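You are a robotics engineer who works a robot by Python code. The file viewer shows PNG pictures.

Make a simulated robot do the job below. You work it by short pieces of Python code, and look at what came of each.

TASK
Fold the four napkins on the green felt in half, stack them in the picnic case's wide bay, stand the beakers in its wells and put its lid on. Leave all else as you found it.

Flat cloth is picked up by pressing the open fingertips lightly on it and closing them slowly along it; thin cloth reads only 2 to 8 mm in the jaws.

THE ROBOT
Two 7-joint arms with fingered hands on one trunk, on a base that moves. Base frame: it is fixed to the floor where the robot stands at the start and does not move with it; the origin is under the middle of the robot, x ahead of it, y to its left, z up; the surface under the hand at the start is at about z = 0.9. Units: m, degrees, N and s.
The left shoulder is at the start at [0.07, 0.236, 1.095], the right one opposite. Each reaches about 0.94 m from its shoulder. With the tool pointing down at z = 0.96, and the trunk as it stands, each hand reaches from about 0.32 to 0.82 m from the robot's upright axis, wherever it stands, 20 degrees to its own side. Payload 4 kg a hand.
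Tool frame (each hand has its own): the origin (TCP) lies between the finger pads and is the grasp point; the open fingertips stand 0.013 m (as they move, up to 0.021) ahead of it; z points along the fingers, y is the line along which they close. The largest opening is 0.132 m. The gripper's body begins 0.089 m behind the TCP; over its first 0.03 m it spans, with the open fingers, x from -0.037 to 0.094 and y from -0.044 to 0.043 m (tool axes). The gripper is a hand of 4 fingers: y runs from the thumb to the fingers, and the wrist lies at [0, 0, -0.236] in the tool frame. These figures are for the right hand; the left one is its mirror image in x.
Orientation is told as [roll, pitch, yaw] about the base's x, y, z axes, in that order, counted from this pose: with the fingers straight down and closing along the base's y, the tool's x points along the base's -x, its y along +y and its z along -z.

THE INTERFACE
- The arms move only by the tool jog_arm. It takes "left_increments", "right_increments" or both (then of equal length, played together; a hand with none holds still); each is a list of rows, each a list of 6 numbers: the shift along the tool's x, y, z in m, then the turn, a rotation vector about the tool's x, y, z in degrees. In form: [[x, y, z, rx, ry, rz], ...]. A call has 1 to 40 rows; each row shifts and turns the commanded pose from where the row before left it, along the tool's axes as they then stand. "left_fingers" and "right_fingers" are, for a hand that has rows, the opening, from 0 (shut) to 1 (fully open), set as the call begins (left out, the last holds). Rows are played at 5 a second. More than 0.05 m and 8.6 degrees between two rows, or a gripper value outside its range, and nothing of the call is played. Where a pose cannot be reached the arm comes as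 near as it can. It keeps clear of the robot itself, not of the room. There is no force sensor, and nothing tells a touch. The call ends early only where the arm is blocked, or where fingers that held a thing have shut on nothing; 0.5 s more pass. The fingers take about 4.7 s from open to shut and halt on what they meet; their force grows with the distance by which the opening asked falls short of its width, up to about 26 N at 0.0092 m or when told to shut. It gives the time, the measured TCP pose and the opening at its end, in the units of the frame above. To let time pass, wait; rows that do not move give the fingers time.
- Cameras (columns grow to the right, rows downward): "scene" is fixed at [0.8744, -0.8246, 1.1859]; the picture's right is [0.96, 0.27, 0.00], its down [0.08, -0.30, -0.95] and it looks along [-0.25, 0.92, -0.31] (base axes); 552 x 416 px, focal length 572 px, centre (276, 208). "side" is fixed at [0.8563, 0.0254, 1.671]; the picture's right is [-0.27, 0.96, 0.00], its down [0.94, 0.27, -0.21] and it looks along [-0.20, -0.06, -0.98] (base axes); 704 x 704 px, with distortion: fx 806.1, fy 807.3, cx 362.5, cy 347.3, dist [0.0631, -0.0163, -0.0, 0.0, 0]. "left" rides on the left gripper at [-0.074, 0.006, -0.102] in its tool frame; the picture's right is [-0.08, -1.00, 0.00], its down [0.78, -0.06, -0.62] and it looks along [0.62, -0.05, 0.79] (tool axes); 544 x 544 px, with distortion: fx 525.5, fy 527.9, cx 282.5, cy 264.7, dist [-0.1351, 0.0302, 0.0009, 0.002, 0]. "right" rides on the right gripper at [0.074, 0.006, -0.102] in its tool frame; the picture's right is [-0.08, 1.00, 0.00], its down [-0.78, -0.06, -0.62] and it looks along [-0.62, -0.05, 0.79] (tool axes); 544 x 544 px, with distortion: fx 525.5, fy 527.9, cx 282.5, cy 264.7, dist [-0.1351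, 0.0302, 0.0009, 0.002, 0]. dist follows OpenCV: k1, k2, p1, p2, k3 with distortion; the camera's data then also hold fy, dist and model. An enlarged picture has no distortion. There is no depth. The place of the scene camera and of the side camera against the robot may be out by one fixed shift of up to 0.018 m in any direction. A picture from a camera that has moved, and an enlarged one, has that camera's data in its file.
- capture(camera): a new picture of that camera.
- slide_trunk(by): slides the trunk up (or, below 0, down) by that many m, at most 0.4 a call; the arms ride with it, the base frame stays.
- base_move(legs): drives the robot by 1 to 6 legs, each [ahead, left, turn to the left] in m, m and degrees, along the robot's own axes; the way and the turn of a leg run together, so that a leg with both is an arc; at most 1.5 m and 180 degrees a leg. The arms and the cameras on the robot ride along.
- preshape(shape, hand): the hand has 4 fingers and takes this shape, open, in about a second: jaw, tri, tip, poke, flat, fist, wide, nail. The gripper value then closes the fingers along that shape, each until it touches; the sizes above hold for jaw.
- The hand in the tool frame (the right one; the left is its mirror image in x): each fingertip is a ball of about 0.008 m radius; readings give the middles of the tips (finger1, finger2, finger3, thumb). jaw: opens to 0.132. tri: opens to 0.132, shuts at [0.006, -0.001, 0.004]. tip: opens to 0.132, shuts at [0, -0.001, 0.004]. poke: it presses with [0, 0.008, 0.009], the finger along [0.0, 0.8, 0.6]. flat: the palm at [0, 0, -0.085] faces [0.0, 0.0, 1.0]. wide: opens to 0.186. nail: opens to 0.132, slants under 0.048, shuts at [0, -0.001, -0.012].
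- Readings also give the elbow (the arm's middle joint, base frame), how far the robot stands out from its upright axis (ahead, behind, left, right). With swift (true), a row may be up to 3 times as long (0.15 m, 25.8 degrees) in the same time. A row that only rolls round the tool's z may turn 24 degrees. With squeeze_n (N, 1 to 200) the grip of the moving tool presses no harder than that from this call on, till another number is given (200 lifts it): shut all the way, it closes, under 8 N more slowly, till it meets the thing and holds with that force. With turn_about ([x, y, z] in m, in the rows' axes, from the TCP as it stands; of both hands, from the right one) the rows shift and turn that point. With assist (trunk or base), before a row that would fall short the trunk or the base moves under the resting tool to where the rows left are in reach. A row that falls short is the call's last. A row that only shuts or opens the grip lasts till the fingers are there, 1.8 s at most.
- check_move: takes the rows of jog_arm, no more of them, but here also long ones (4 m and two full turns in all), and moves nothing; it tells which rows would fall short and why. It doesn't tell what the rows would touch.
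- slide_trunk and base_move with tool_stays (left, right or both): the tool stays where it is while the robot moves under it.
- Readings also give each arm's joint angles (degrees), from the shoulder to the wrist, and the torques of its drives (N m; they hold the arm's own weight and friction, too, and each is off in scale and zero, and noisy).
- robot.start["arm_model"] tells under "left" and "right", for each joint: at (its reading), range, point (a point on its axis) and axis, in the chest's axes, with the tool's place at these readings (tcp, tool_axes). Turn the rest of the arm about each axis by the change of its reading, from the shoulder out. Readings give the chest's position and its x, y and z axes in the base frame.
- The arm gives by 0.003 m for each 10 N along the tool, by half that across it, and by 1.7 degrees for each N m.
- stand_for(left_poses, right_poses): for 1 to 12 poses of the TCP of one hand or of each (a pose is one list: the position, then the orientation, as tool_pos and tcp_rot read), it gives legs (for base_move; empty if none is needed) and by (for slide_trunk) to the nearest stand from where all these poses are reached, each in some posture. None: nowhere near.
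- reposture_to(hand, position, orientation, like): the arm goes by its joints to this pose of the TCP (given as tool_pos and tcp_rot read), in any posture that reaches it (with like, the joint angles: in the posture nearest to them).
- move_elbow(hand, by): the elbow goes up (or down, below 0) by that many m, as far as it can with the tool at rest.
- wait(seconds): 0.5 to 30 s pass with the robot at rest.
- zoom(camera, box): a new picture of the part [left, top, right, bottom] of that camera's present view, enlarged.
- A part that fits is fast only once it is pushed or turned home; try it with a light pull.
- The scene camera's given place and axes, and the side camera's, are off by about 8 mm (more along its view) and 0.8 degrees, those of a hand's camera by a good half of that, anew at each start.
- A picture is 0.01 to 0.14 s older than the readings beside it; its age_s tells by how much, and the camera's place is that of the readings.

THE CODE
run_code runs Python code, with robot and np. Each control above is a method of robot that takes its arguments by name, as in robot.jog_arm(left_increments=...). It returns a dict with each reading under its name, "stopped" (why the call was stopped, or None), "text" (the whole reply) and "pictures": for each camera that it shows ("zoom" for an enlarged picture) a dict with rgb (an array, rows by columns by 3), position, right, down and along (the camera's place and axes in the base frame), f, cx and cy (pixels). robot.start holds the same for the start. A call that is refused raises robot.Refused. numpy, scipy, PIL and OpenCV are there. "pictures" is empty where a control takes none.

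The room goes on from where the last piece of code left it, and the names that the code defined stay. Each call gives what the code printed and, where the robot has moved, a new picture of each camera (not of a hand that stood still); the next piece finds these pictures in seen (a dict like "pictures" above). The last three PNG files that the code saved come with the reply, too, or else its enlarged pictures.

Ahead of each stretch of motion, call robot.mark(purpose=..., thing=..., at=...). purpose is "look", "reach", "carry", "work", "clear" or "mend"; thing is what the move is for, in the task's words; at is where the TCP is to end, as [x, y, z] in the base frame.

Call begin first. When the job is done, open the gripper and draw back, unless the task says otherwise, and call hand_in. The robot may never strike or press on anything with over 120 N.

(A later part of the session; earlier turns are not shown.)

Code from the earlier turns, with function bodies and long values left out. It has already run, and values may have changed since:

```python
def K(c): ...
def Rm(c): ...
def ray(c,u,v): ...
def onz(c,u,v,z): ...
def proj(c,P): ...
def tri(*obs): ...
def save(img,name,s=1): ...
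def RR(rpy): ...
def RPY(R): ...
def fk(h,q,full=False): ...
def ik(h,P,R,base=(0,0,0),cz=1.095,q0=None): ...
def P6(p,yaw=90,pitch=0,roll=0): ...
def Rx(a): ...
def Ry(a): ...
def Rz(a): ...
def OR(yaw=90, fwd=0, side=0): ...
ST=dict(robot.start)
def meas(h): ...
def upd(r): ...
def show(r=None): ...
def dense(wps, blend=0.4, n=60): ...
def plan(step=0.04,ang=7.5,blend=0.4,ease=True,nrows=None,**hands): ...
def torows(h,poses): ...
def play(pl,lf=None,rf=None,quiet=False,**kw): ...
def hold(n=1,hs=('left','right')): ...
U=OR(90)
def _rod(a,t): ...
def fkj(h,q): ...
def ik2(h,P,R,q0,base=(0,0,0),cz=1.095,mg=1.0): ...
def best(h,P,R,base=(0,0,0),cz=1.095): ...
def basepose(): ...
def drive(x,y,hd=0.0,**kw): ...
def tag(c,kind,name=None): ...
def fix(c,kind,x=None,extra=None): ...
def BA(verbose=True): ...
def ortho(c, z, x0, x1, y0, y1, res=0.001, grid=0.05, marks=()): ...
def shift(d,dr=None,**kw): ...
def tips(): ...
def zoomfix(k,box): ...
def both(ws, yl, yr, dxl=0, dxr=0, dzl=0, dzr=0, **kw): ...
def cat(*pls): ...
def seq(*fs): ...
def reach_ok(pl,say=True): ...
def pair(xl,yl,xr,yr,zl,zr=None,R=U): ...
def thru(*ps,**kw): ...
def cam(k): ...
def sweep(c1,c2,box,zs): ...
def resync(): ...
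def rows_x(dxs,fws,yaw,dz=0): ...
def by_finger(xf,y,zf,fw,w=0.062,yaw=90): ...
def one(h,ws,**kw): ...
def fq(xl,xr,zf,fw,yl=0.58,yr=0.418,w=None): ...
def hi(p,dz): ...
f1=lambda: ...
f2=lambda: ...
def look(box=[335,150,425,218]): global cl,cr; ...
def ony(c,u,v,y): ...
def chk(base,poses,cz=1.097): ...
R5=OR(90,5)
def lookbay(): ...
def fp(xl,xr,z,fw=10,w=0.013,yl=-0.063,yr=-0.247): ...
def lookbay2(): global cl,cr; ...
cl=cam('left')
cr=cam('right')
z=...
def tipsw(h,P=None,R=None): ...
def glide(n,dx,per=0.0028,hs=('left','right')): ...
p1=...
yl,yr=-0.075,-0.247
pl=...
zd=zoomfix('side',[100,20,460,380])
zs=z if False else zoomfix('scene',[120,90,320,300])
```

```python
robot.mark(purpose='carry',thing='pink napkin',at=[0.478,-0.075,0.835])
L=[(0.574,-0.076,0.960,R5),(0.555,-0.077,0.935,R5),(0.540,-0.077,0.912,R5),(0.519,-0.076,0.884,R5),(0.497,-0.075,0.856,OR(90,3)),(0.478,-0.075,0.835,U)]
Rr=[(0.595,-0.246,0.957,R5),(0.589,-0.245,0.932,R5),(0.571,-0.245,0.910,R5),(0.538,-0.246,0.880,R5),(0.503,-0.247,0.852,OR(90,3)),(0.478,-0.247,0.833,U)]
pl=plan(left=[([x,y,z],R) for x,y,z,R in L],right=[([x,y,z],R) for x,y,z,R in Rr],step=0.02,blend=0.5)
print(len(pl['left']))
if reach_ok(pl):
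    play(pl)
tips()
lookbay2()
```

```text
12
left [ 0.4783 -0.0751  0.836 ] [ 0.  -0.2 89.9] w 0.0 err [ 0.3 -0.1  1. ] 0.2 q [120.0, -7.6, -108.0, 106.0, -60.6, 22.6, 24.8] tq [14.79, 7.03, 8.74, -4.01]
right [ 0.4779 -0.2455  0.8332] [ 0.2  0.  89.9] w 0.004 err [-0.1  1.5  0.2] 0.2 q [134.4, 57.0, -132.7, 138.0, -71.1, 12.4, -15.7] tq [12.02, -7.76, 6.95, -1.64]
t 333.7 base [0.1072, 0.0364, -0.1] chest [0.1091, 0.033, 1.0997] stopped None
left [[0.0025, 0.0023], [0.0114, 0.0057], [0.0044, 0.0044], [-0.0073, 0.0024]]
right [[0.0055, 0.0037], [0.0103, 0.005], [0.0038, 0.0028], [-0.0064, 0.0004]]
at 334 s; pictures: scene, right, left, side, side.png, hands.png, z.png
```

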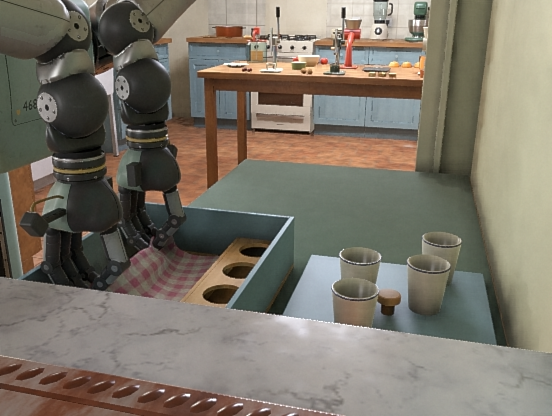

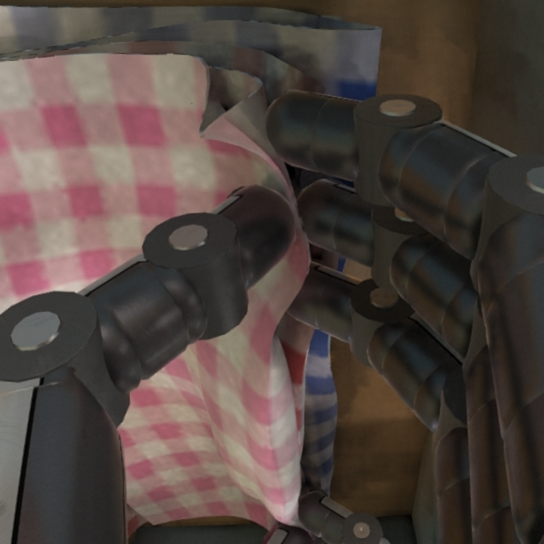

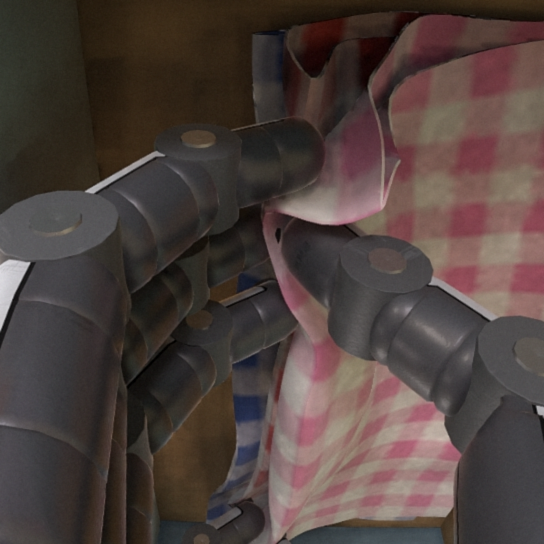

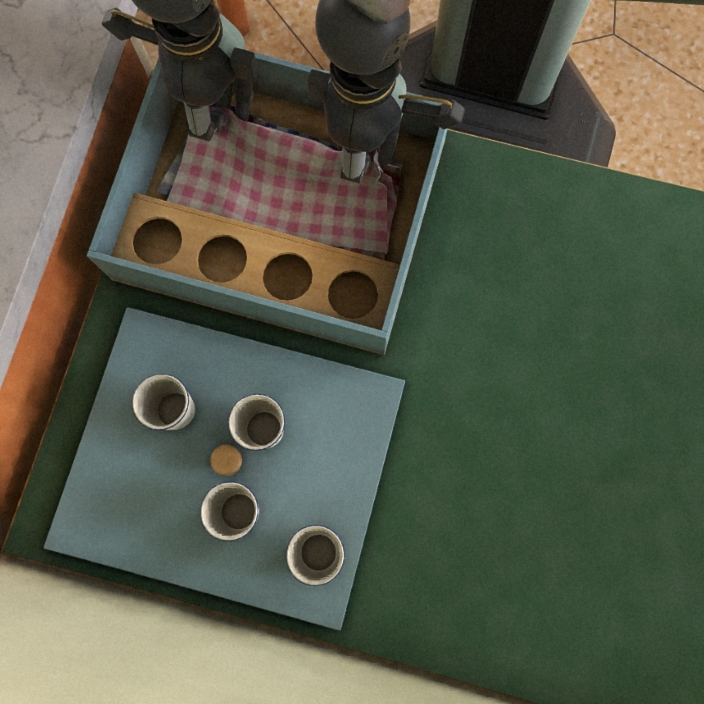

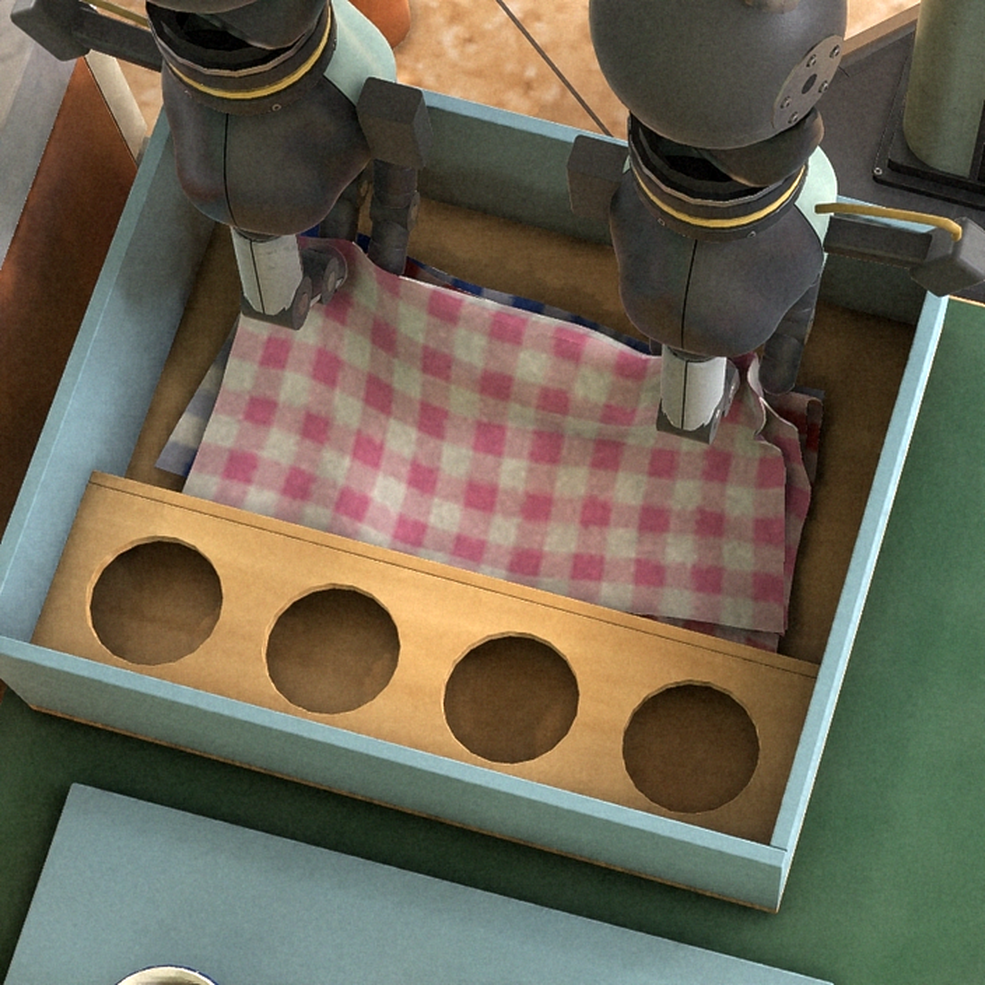

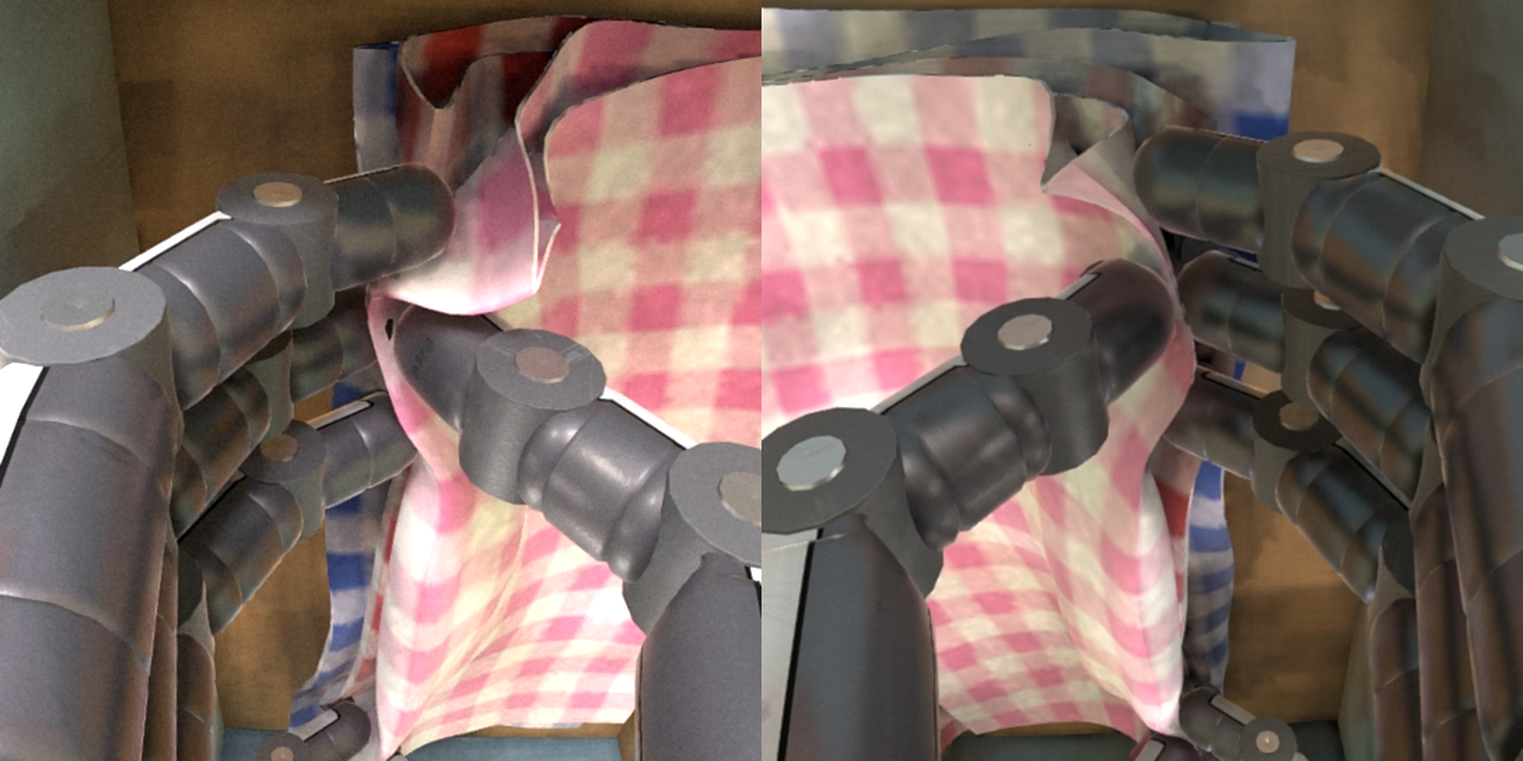

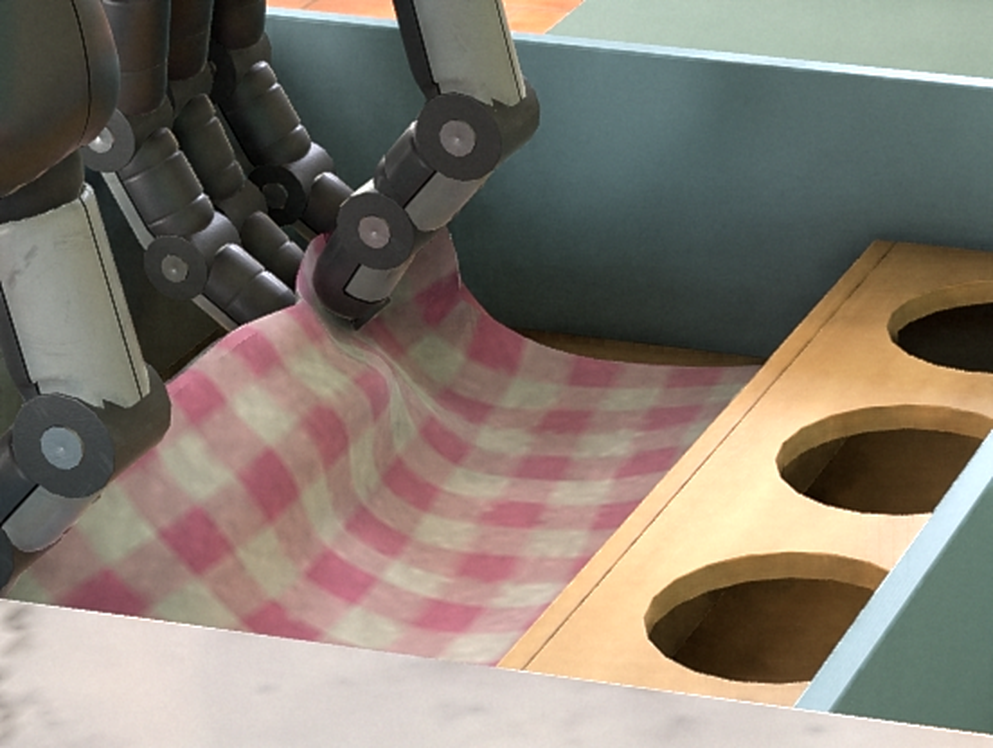

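```python
robot.mark(purpose='clear',thing='pink napkin',at=[0.52,-0.075,0.905])
Rm6=OR(90,-7)
p1=plan(left=[([0.476,yl,0.828],Rm6)],right=[([0.476,yr,0.827],Rm6)],nrows=6,ease=False)
try:
    play(p1,lf=0.018/0.132,rf=0.018/0.132,quiet=True)
except RuntimeError as e:
    print(e)
show();tips()
p2=plan(left=[([0.474,yl,0.842],OR(90,-11)),([0.474,yl,0.868],OR(90,-9)),([0.485,yl,0.89],OR(90,-4)),([0.52,yl,0.912],U)],right=[([0.474,yr,0.842],OR(90,-11)),([0.474,yr,0.868],OR(90,-9)),([0.485,yr,0.89],OR(90,-4)),([0.52,yr,0.912],U)],step=0.018)
play(p2)
lookbay2()
```

```text
left [ 0.4768 -0.0751  0.8292] [ 7.2 -0.1 90. ] w 0.0182 err [ 0.8 -0.1  1.2] 0.2 q [117.1, -6.8, -109.3, 101.6, -59.8, 28.6, 20.3] tq [14.64, 6.16, 9.22, -3.95]
right [ 0.4762 -0.2455  0.8274] [ 6.9 -0.2 89.9] w 0.0182 err [0.2 1.5 0.4] 0.2 q [131.6, 54.1, -132.8, 132.6, -71.3, 18.5, -18.8] tq [12.84, -7.37, 6.93, -1.37]
t 335.4 base [0.1072, 0.0364, -0.1] chest [0.1093, 0.033, 1.0997] stopped None
left [[0.0174, 0.0048], [0.0171, 0.0053], [0.0166, 0.0041], [-0.0177, 0.004]]
right [[0.0167, 0.0045], [0.0173, 0.005], [0.0168, 0.0045], [-0.0193, 0.0028]]
left [ 0.5209 -0.0745  0.9131] [ 0.2 -0.1 89.9] w 0.0182 err [0.9 0.5 1.1] 0.2 q [126.8, -5.3, -106.1, 97.9, -64.8, 33.6, 15.6] tq [14.11, 7.65, 8.58, -5.73]
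right [ 0.5199 -0.2463  0.9123] [ 0.3  0.  89.9] w 0.0182 err [-0.1  0.7  0.3] 0.3 q [141.2, 53.1, -127.9, 128.4, -76.9, 25.8, -21.7] tq [12.35, -8.01, 7.65, -2.82]
t 337.9 base [0.1072, 0.0364, -0.1] chest [0.1092, 0.033, 1.0999] stopped None
at 338 s; pictures: scene, right, left, side, side.png, hands.png, z.png
```

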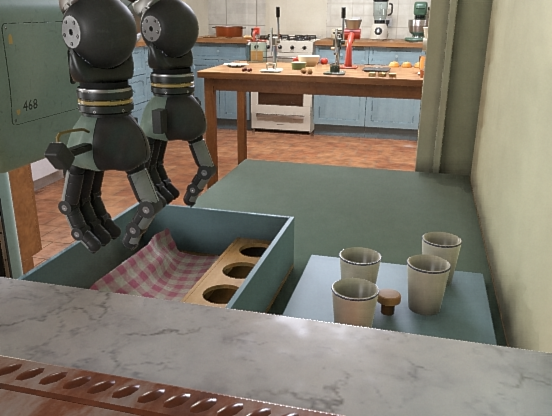

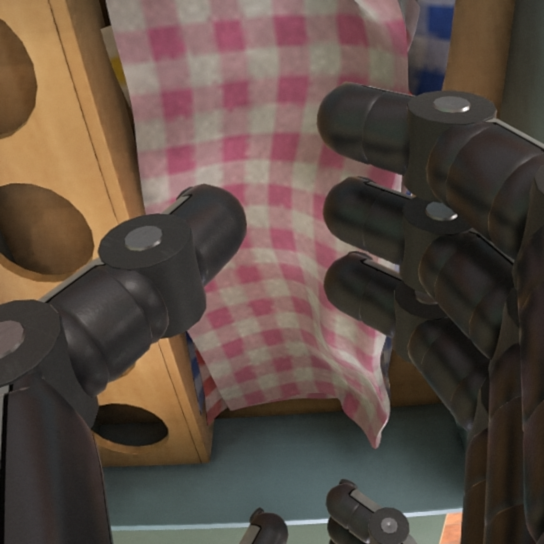

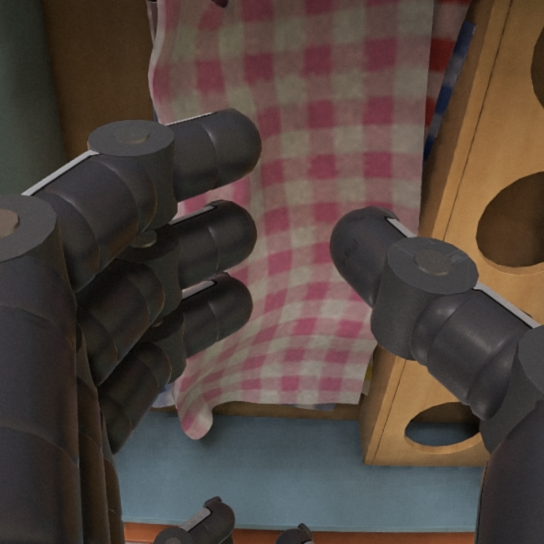

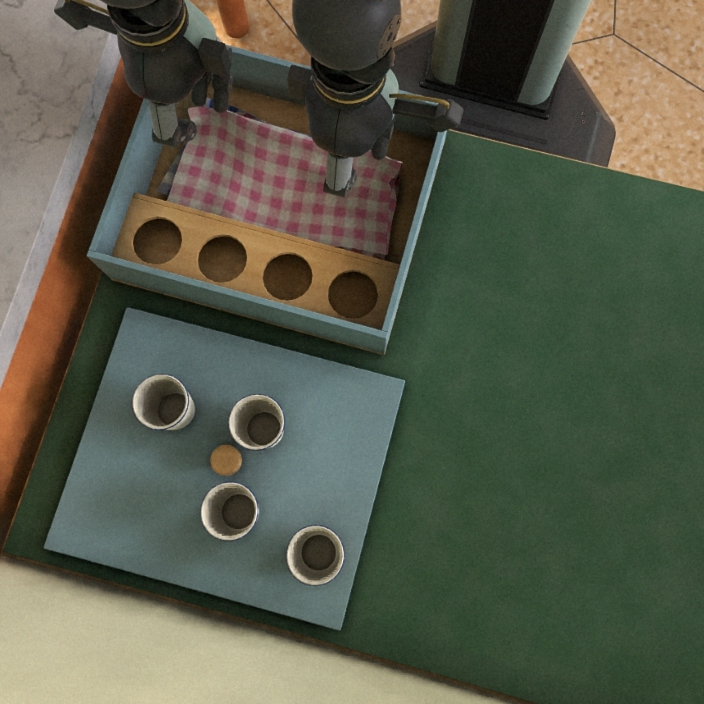

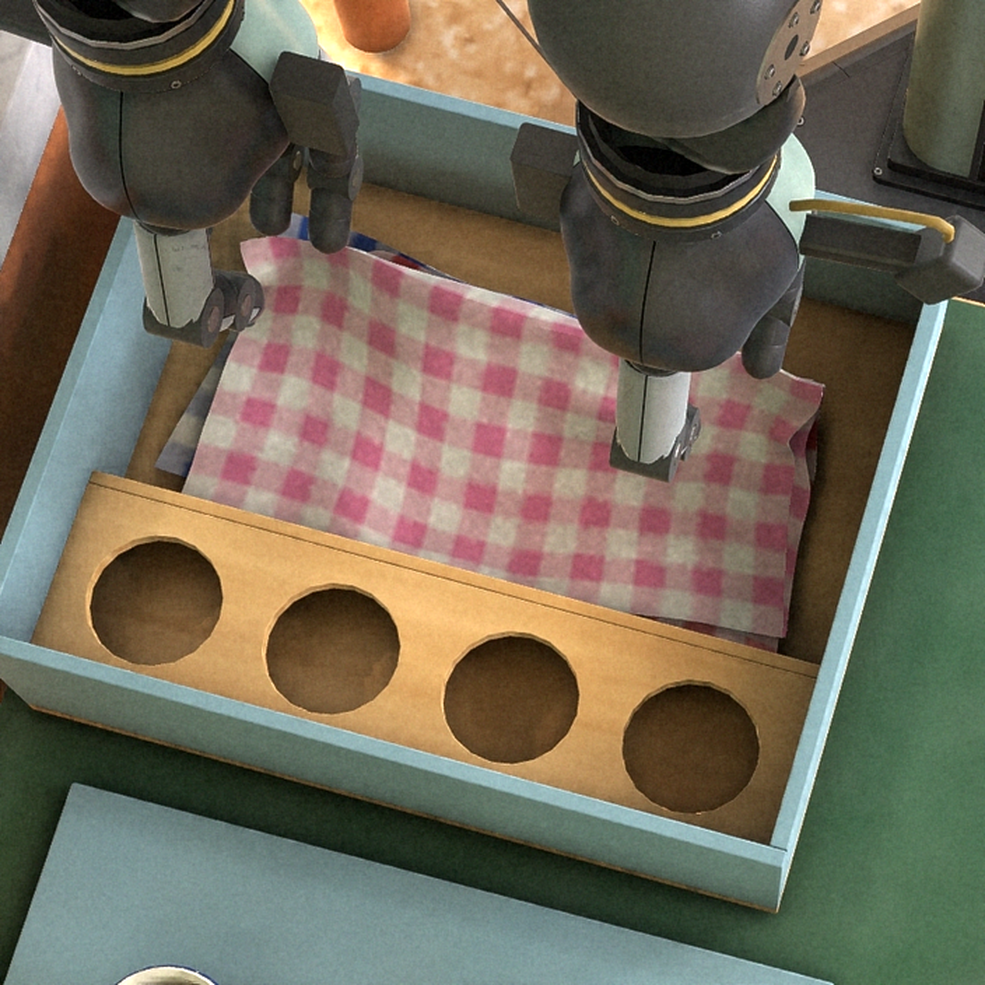

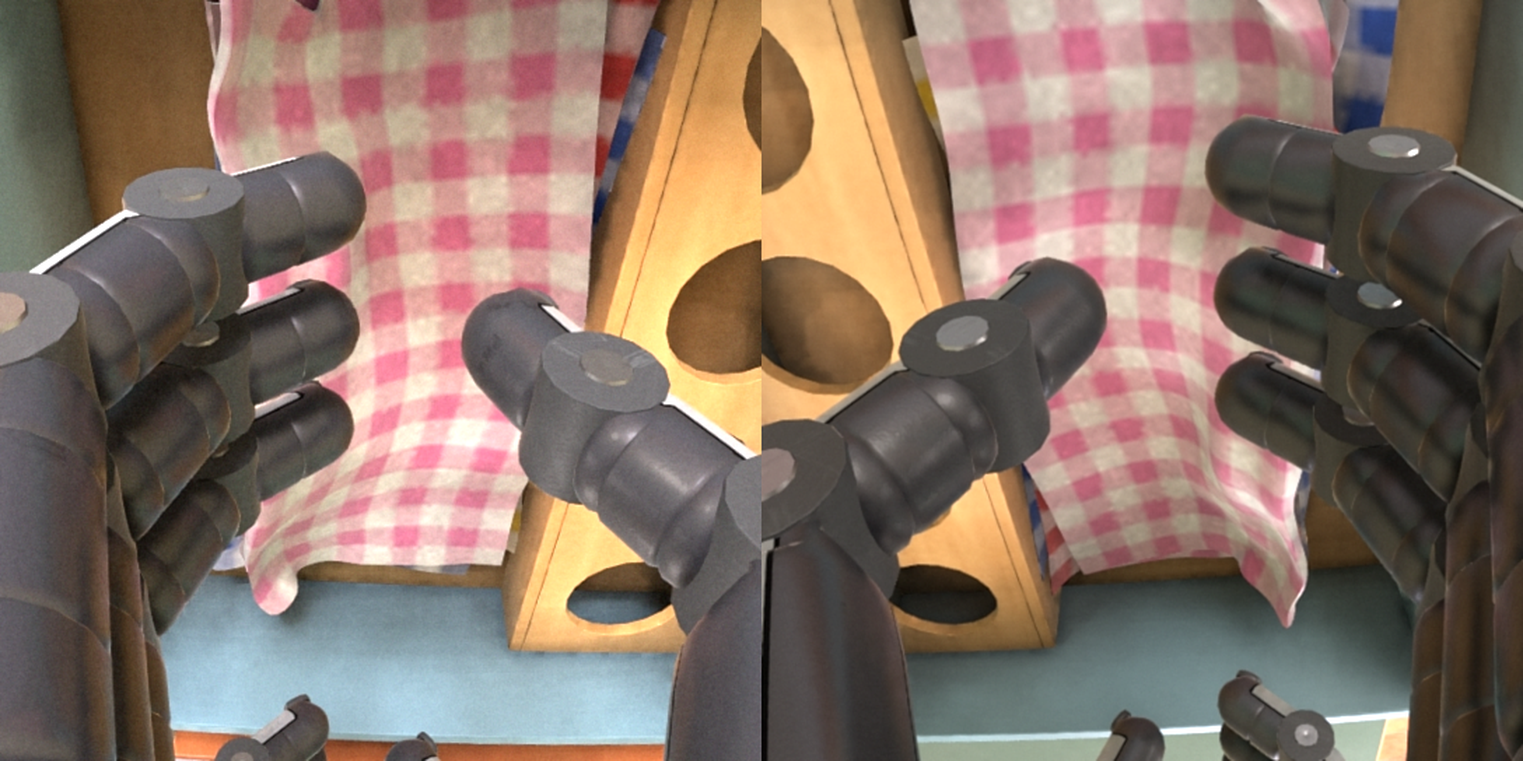

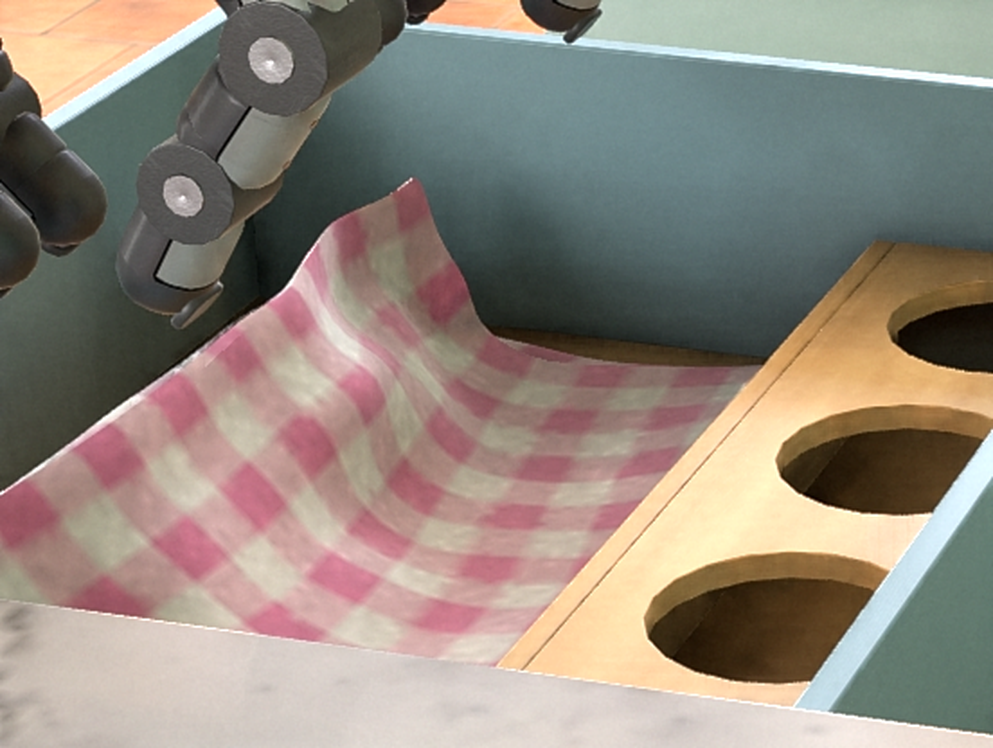

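```python
zd=zoomfix('side',[100,20,460,380]);zs=zoomfix('scene',[105,205,255,310])
print('pink left fold corner',tri((zd,823/1.4,384/1.4),(zs,412/1.8,178/1.8),(cr,(1287-762)/1.4,628/1.4)))
print('pink right fold corner',tri((zd,243/1.4,243/1.4),(cl,275/1.4,612/1.4)))
print('pink left top corner',tri((zd,786/1.4,637/1.4),(cr,(1082-762)/1.4,573/1.4)))
print('pink left edge low',tri((zd,791/1.4,440/1.4),(zs,478/1.8,318/1.8)))
a=zoomfix('side',[340,140,430,270]);b=zoomfix('right',[180,330,420,470]);c=zoomfix('left',[150,330,400,470])
save(np.clip(a['rgb']*1.5,0,255),'a.png',1.2);save(np.clip(b['rgb']*1.4,0,255),'b.png',1.8);save(np.clip(c['rgb']*1.7,0,255),'c.png',1.8)
```

```text
pink left fold corner (array([ 0.4774, -0.0375,  0.8429]), [0.0019, 0.001, 0.0028])
pink right fold corner (array([ 0.4796, -0.2821,  0.8302]), [0.0034, 0.0034])
pink left top corner (array([ 0.5698, -0.0261,  0.7992]), [0.0031, 0.0031])
pink left edge low (array([ 0.4926, -0.0443,  0.8132]), [0.0032, 0.0032])
at 338 s; pictures: a.png, b.png, c.png
```

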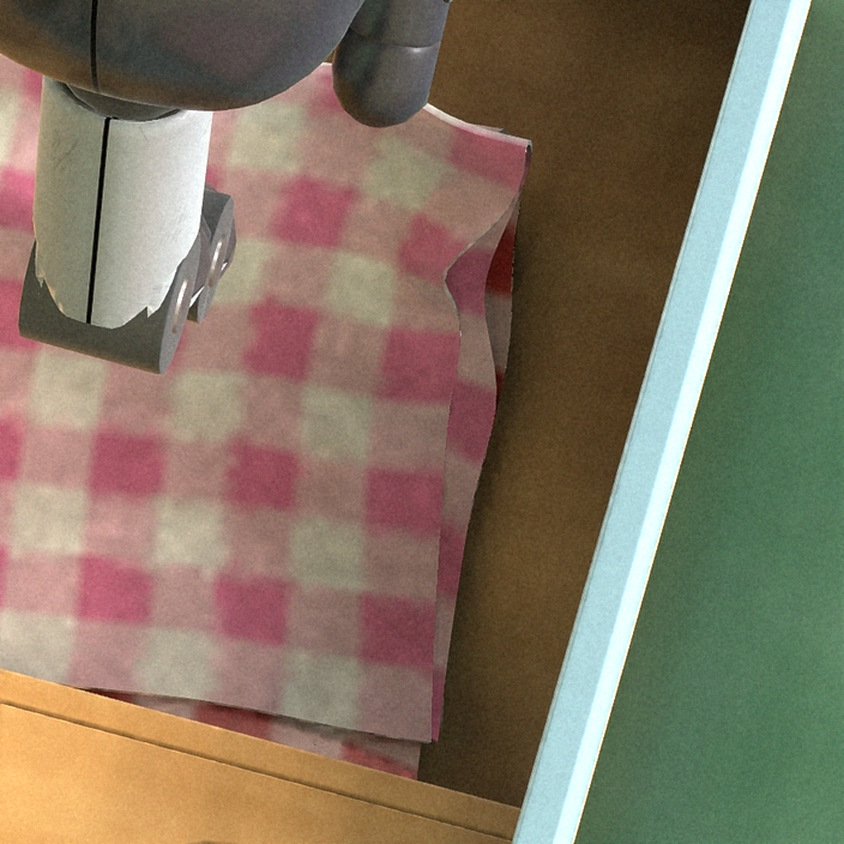

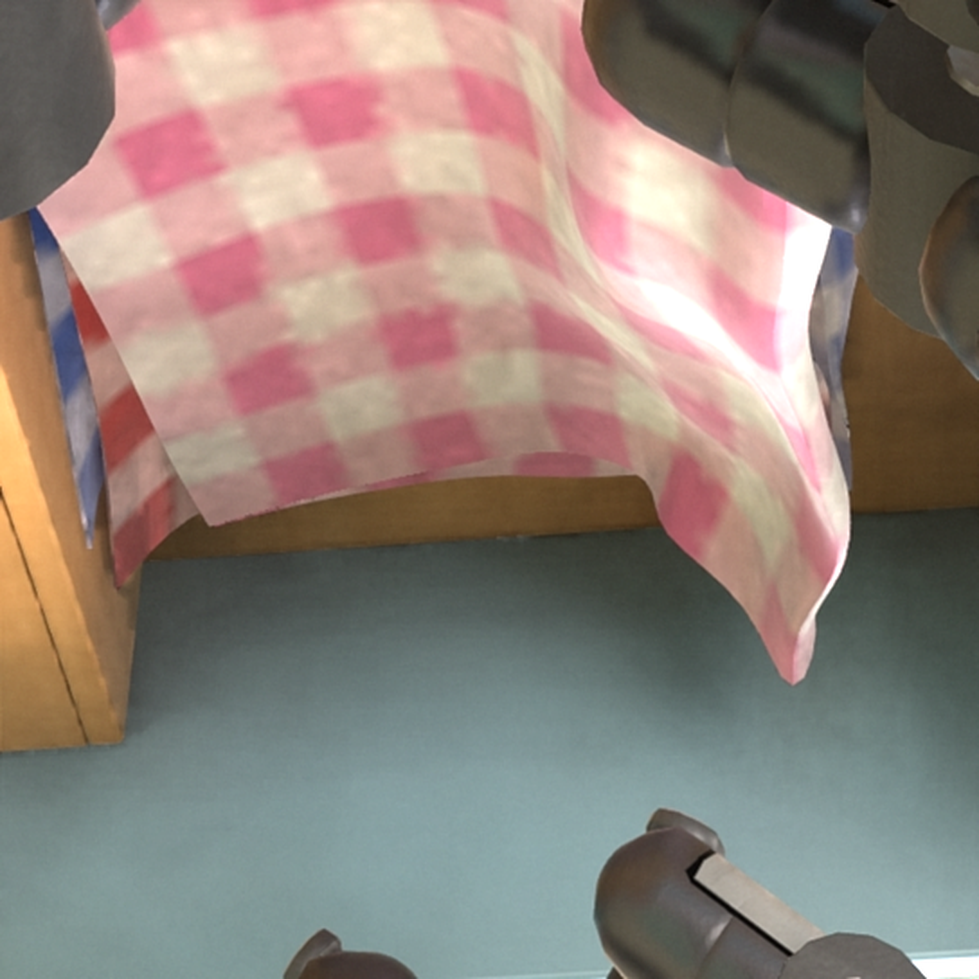

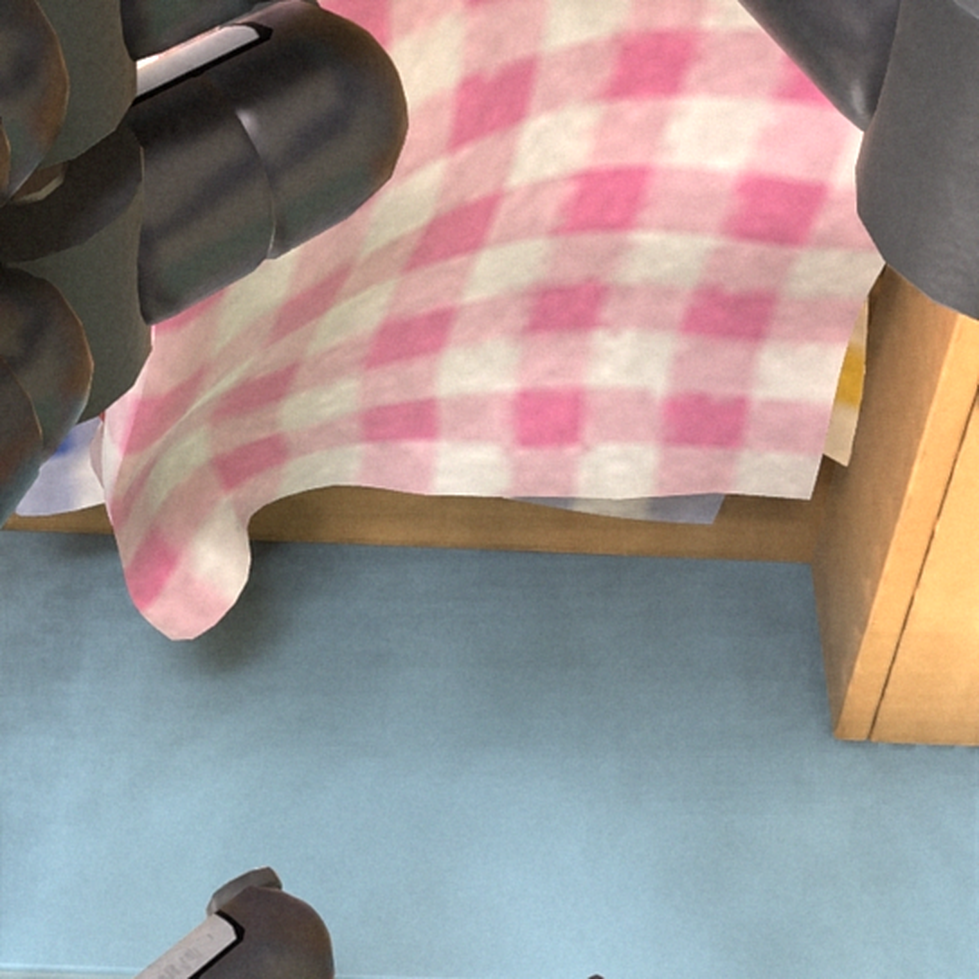

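```python
robot.mark(purpose='work',thing='stack of napkins',at=[0.486,-0.060,0.820])
Rm4=OR(90,-4)
pl=plan(left=[([0.510,-0.061,0.872],Rm4),([0.502,-0.060,0.845],Rm4),([0.486,-0.060,0.821],Rm4)],
        right=[([0.510,-0.254,0.872],Rm4),([0.502,-0.254,0.842],Rm4),([0.486,-0.254,0.820],Rm4)],step=0.015,blend=0.5)
print(len(pl['left']))
if reach_ok(pl): play(pl)
tips()
lookbay2()
```

```text
8
left [ 0.4869 -0.0594  0.8218] [ 4.1 -0.1 90. ] w 0.0182 err [0.9 0.6 0.8] 0.1 q [117.2, -4.9, -110.2, 104.6, -59.9, 24.5, 20.6] tq [14.56, 5.1, 8.97, -4.12]
right [ 0.4856 -0.2527  0.8208] [ 3.9  0.  89.9] w 0.0182 err [-0.4  1.3  0.8] 0.1 q [132.2, 55.3, -134.5, 132.9, -70.3, 14.8, -19.7] tq [11.81, -7.1, 7.29, -1.43]
t 339.9 base [0.1072, 0.0364, -0.1] chest [0.1095, 0.0333, 1.0988] stopped None
left [[0.0174, 0.0048], [0.0171, 0.0053], [0.0166, 0.0041], [-0.0177, 0.004]]
right [[0.0167, 0.0045], [0.0173, 0.005], [0.0168, 0.0045], [-0.0193, 0.0028]]
at 340 s; pictures: scene, right, left, side, side.png, hands.png, z.png
```

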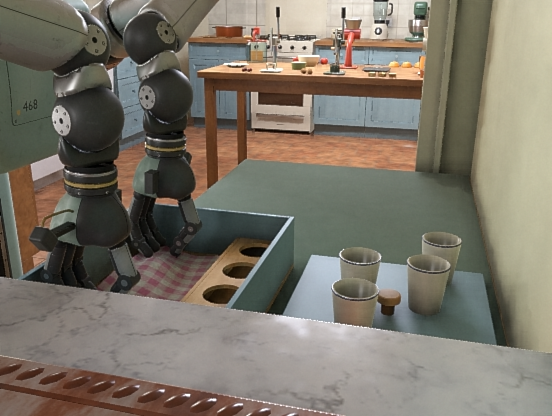

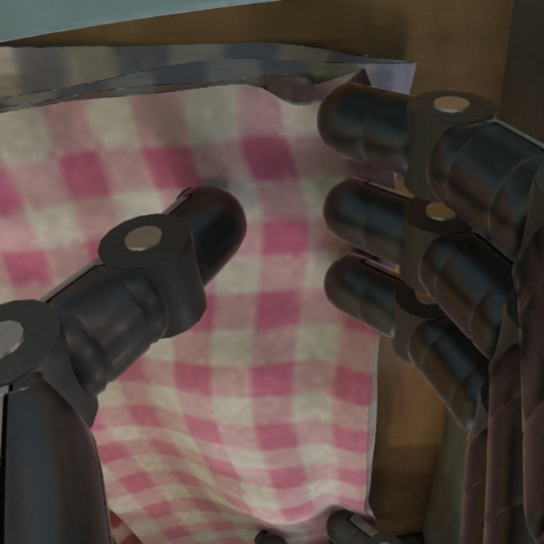

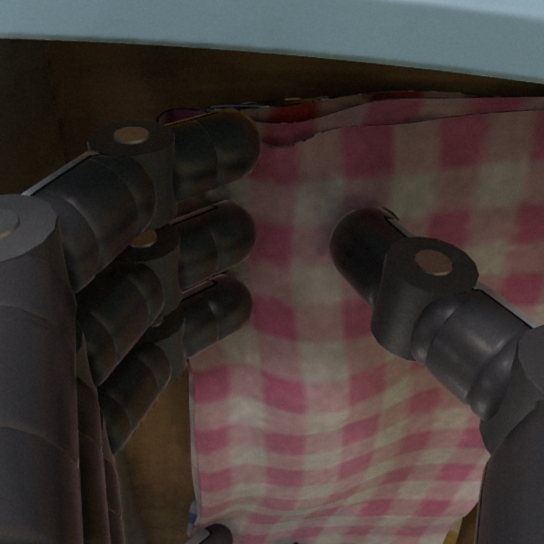

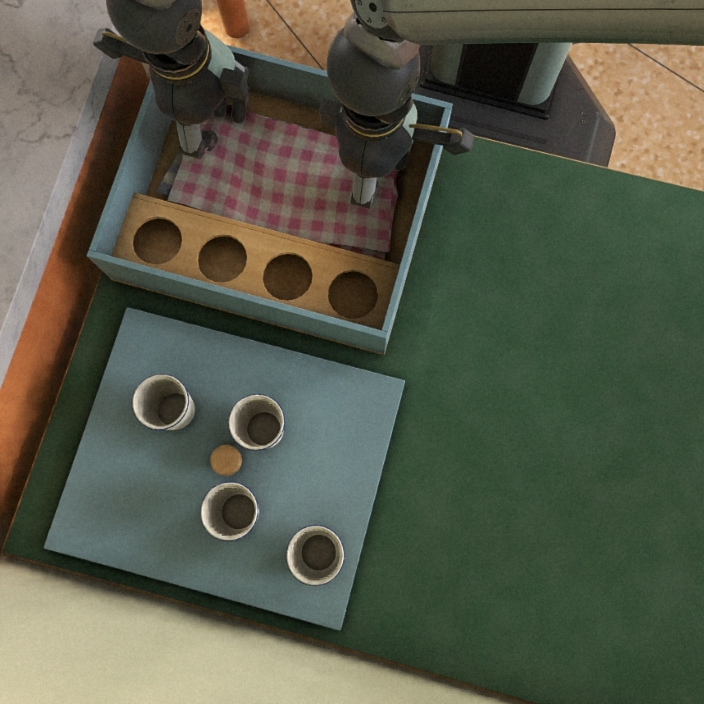

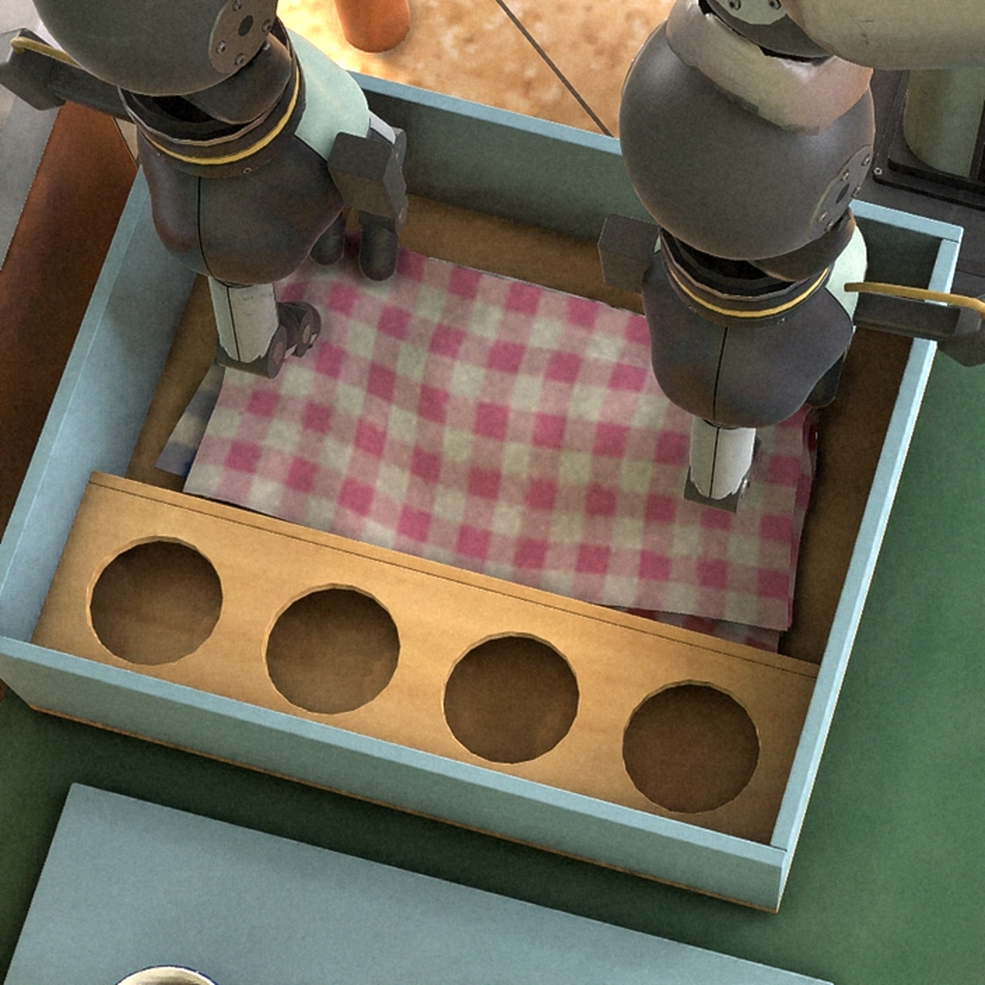

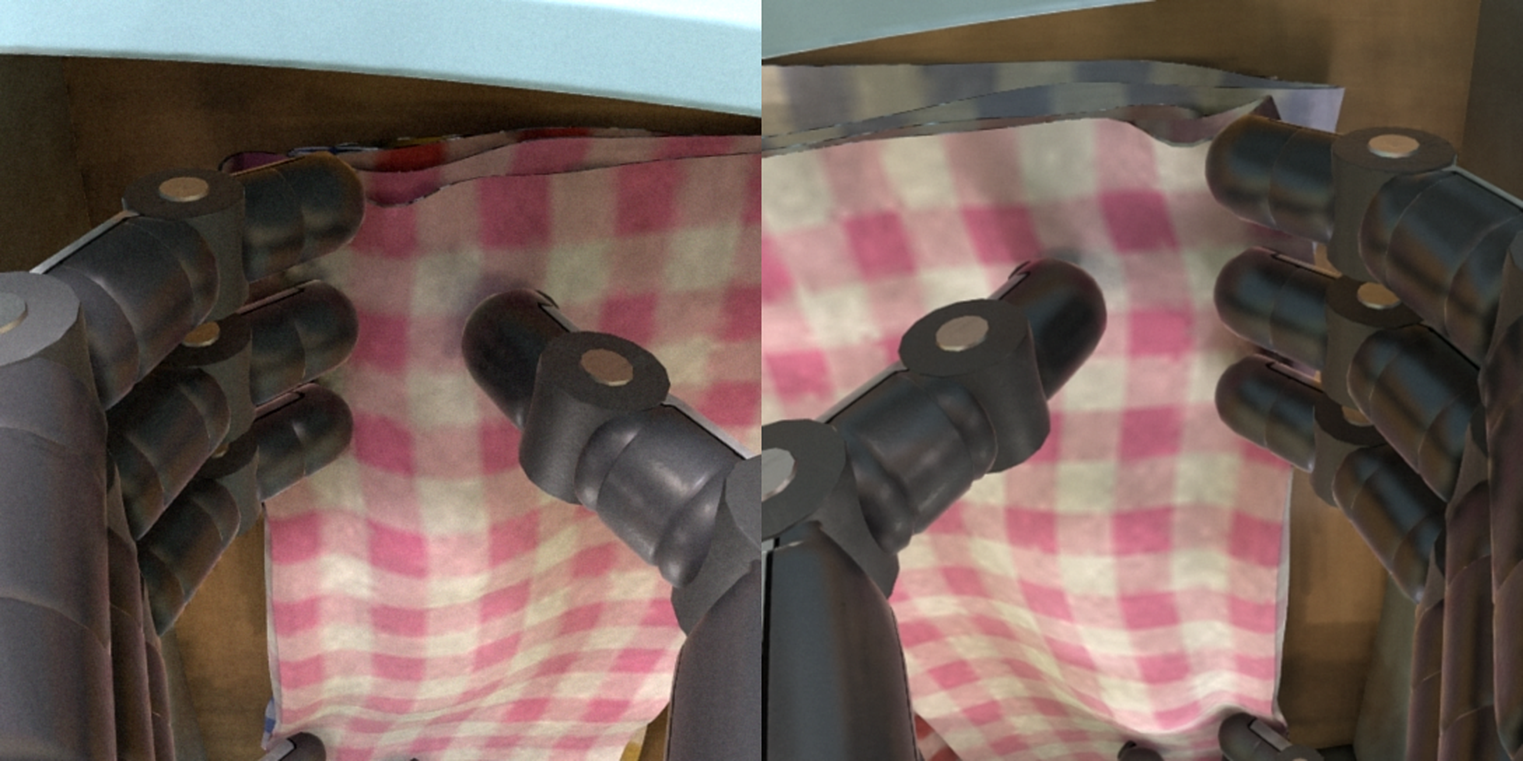

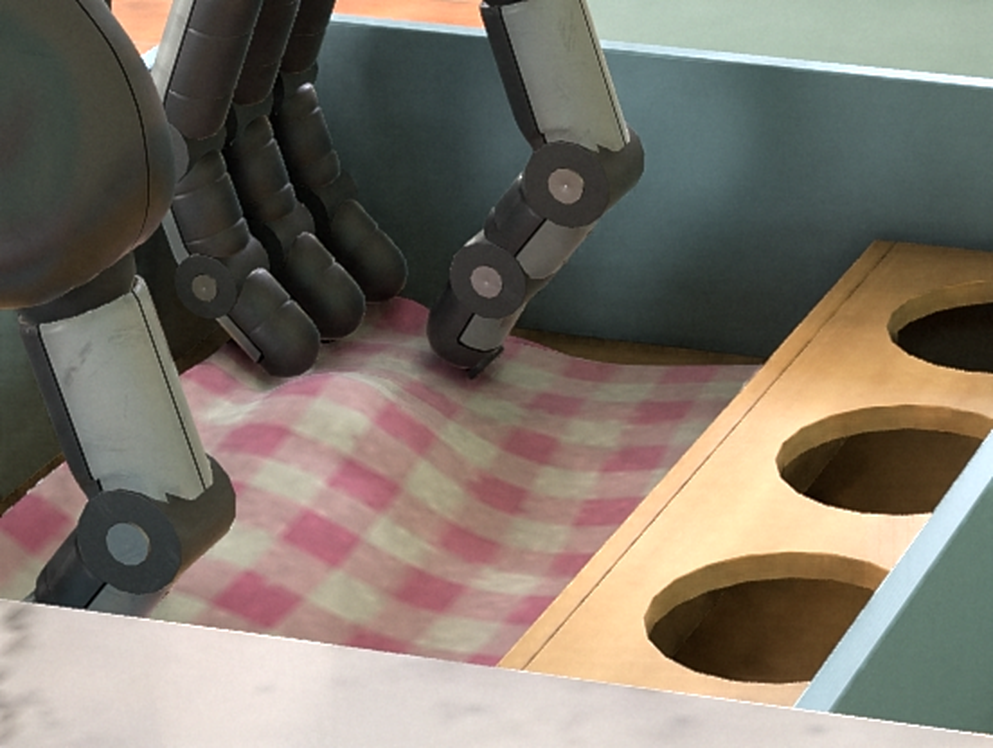

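```python
zb=zoomfix('side',[110,350,370,610]);save(np.clip(zb['rgb']*1.2,0,255),'zb.png',1.5)
zc=zoomfix('scene',[320,222,475,339]);save(np.clip(zc['rgb']*1.1,0,255),'zc.png',2.2)
zl=zoomfix('scene',[265,225,415,338]);save(np.clip(zl['rgb']*1.3,0,255),'zl.png',2.0)
print(zb['rgb'].shape,zc['rgb'].shape)
print({k:v for k,v in ST.items() if k not in('text','pictures')})
```

```text
(704, 704, 3) (416, 552, 3)
{'stopped': None, 'time': 339.9, 'left_tool_pos': [0.4869, -0.0594, 0.8218], 'left_tcp_rot': [4.1, -0.1, 90.0], 'left_gripper_width': 0.0182, 'left_shape': 'jaw', 'left_fingertips': [[-0.023, 0.0174, 0.0048], [-0.0004, 0.0171, 0.0053], [0.0226, 0.0166, 0.0041], [-0.0006, -0.0177, 0.004]], 'left_joint angles': [117.2, -4.9, -110.2, 104.6, -59.9, 24.5, 20.6], 'left_joint torques': [14.56, 5.1, 8.97, -4.12, -0.08, 0.09, 0.0], 'left_elbow': [0.4871, 0.211, 1.247], 'right_tool_pos': [0.4856, -0.2527, 0.8208], 'right_tcp_rot': [3.9, 0.0, 89.9], 'right_gripper_width': 0.0182, 'right_shape': 'jaw', 'right_fingertips': [[0.023, 0.0167, 0.0045], [-0.0007, 0.0173, 0.005], [-0.0227, 0.0168, 0.0045], [-0.0004, -0.0193, 0.0028]], 'right_joint angles': [132.2, 55.3, -134.5, 132.9, -70.3, 14.8, -19.7], 'right_joint torques': [11.81, -7.1, 7.29, -1.43, -0.17, 0.12, 0.14], 'right_elbow': [0.35, -0.474, 1.2281], 'trunk travel left (down, up)': [-0.579, 0.361], 'robot x, y, heading': [0.1072, 0.0364, -0.1], 'stands out': [0.46, 0.29, 0.3, 0.59], 'chest position': [0.1095, 0.0333, 1.0988], 'chest axes': [[1.0, -0.0018, -0.0031], [0.0018, 1.0, 0.0017], [0.0031, -0.0017, 1.0]], 'arm_model': {'left': {'at': [143.14, 15.29, -130.22, 85.23, -74.53, 52.38, -121.45], 'range': [[-66.0, 170.0], [-23.0, 147.0], [-147.0, 147.0], [2.0, 144.0], [-84.0, 84.0], [-115.0, 115.0], [-172.0, 172.0]], 'point':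 [[0.0661, 0.1631, 0.0004], [0.0661, 0.2364, 0.0003], [0.1261, 0.2639, 0.081], [0.2861, 0.3051, 0.2621], [0.4941, 0.1157, 0.2425], [0.5471, 0.1479, 0.1943], [0.547, 0.1475, 0.1393]], 'axis': [[0.0, -1.0, 0.0008], [-0.8022, 0.0005, 0.597], [-0.5759, -0.2643, -0.7737], [0.5109, 0.6225, -0.5929], [-0.5208, -0.3246, -0.7895], [-0.5228, 0.8524, -0.0055], [0.0006, 0.0069, 1.0]], 'slides': [False, False, False, False, False, False, False], 'tcp': [0.5469, 0.1463, -0.042], 'tool_axes': [[-1.0, -0.0013, 0.0006], [-0.0013, 1.0, -0.0069], [-0.0006, -0.0069, -1.0]]}, 'right': {'at': [-31.27, 146.13, 32.59, 80.58, -83.68, 46.73, 25.41], 'range': [[-66.0, 170.0], [-23.0, 147.0], [-147.0, 147.0], [2.0, 144.0], [-84.0, 84.0], [-115.0, 115.0], [-172.0, 172.0]], 'point': [[0.0661, -0.1614, 0.0006], [0.0661, -0.2346, 0.0007], [0.1107, -0.2927, 0.0749], [0.2424, -0.414, 0.2423], [0.5131, -0.3355, 0.2487], [0.5383, -0.387, 0.1952], [0.5392, -0.3869, 0.1402]], 'axis': [[0.0, -1.0, 0.0008], [-0.8566, 0.0004, 0.516], [0.4285, -0.5567, 0.7117], [-0.2192, 0.7001, 0.6796], [0.2792, -0.6224, 0.7312], [0.9051, 0.4249, 0.0161], [0.0166, 0.0025, -0.9999]], 'slides': [False, False, False, False, False, False, False], 'tcp': [0.5422, -0.3864, -0.0411], 'tool_axes': [[-0.9999, 0.0046, -0.0166], [0.0046, 1.0, 0.0026], [0.0166, 0.0025, -0.9999]]}}, "left joints allow a turn about the tool's z of": [160.0, -160.0], "right joints allow a turn about the tool's z of": [190.0, -150.0], 'stopped in row 8 (right hand)': 'the held thing left the tool; the commanded pose is now the measured one', 'stopped in row 4 (left hand)': 'the held thing left the tool; the commanded pose is now the measured one'}
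at 340 s; pictures: zb.png, zc.png, zl.png
```

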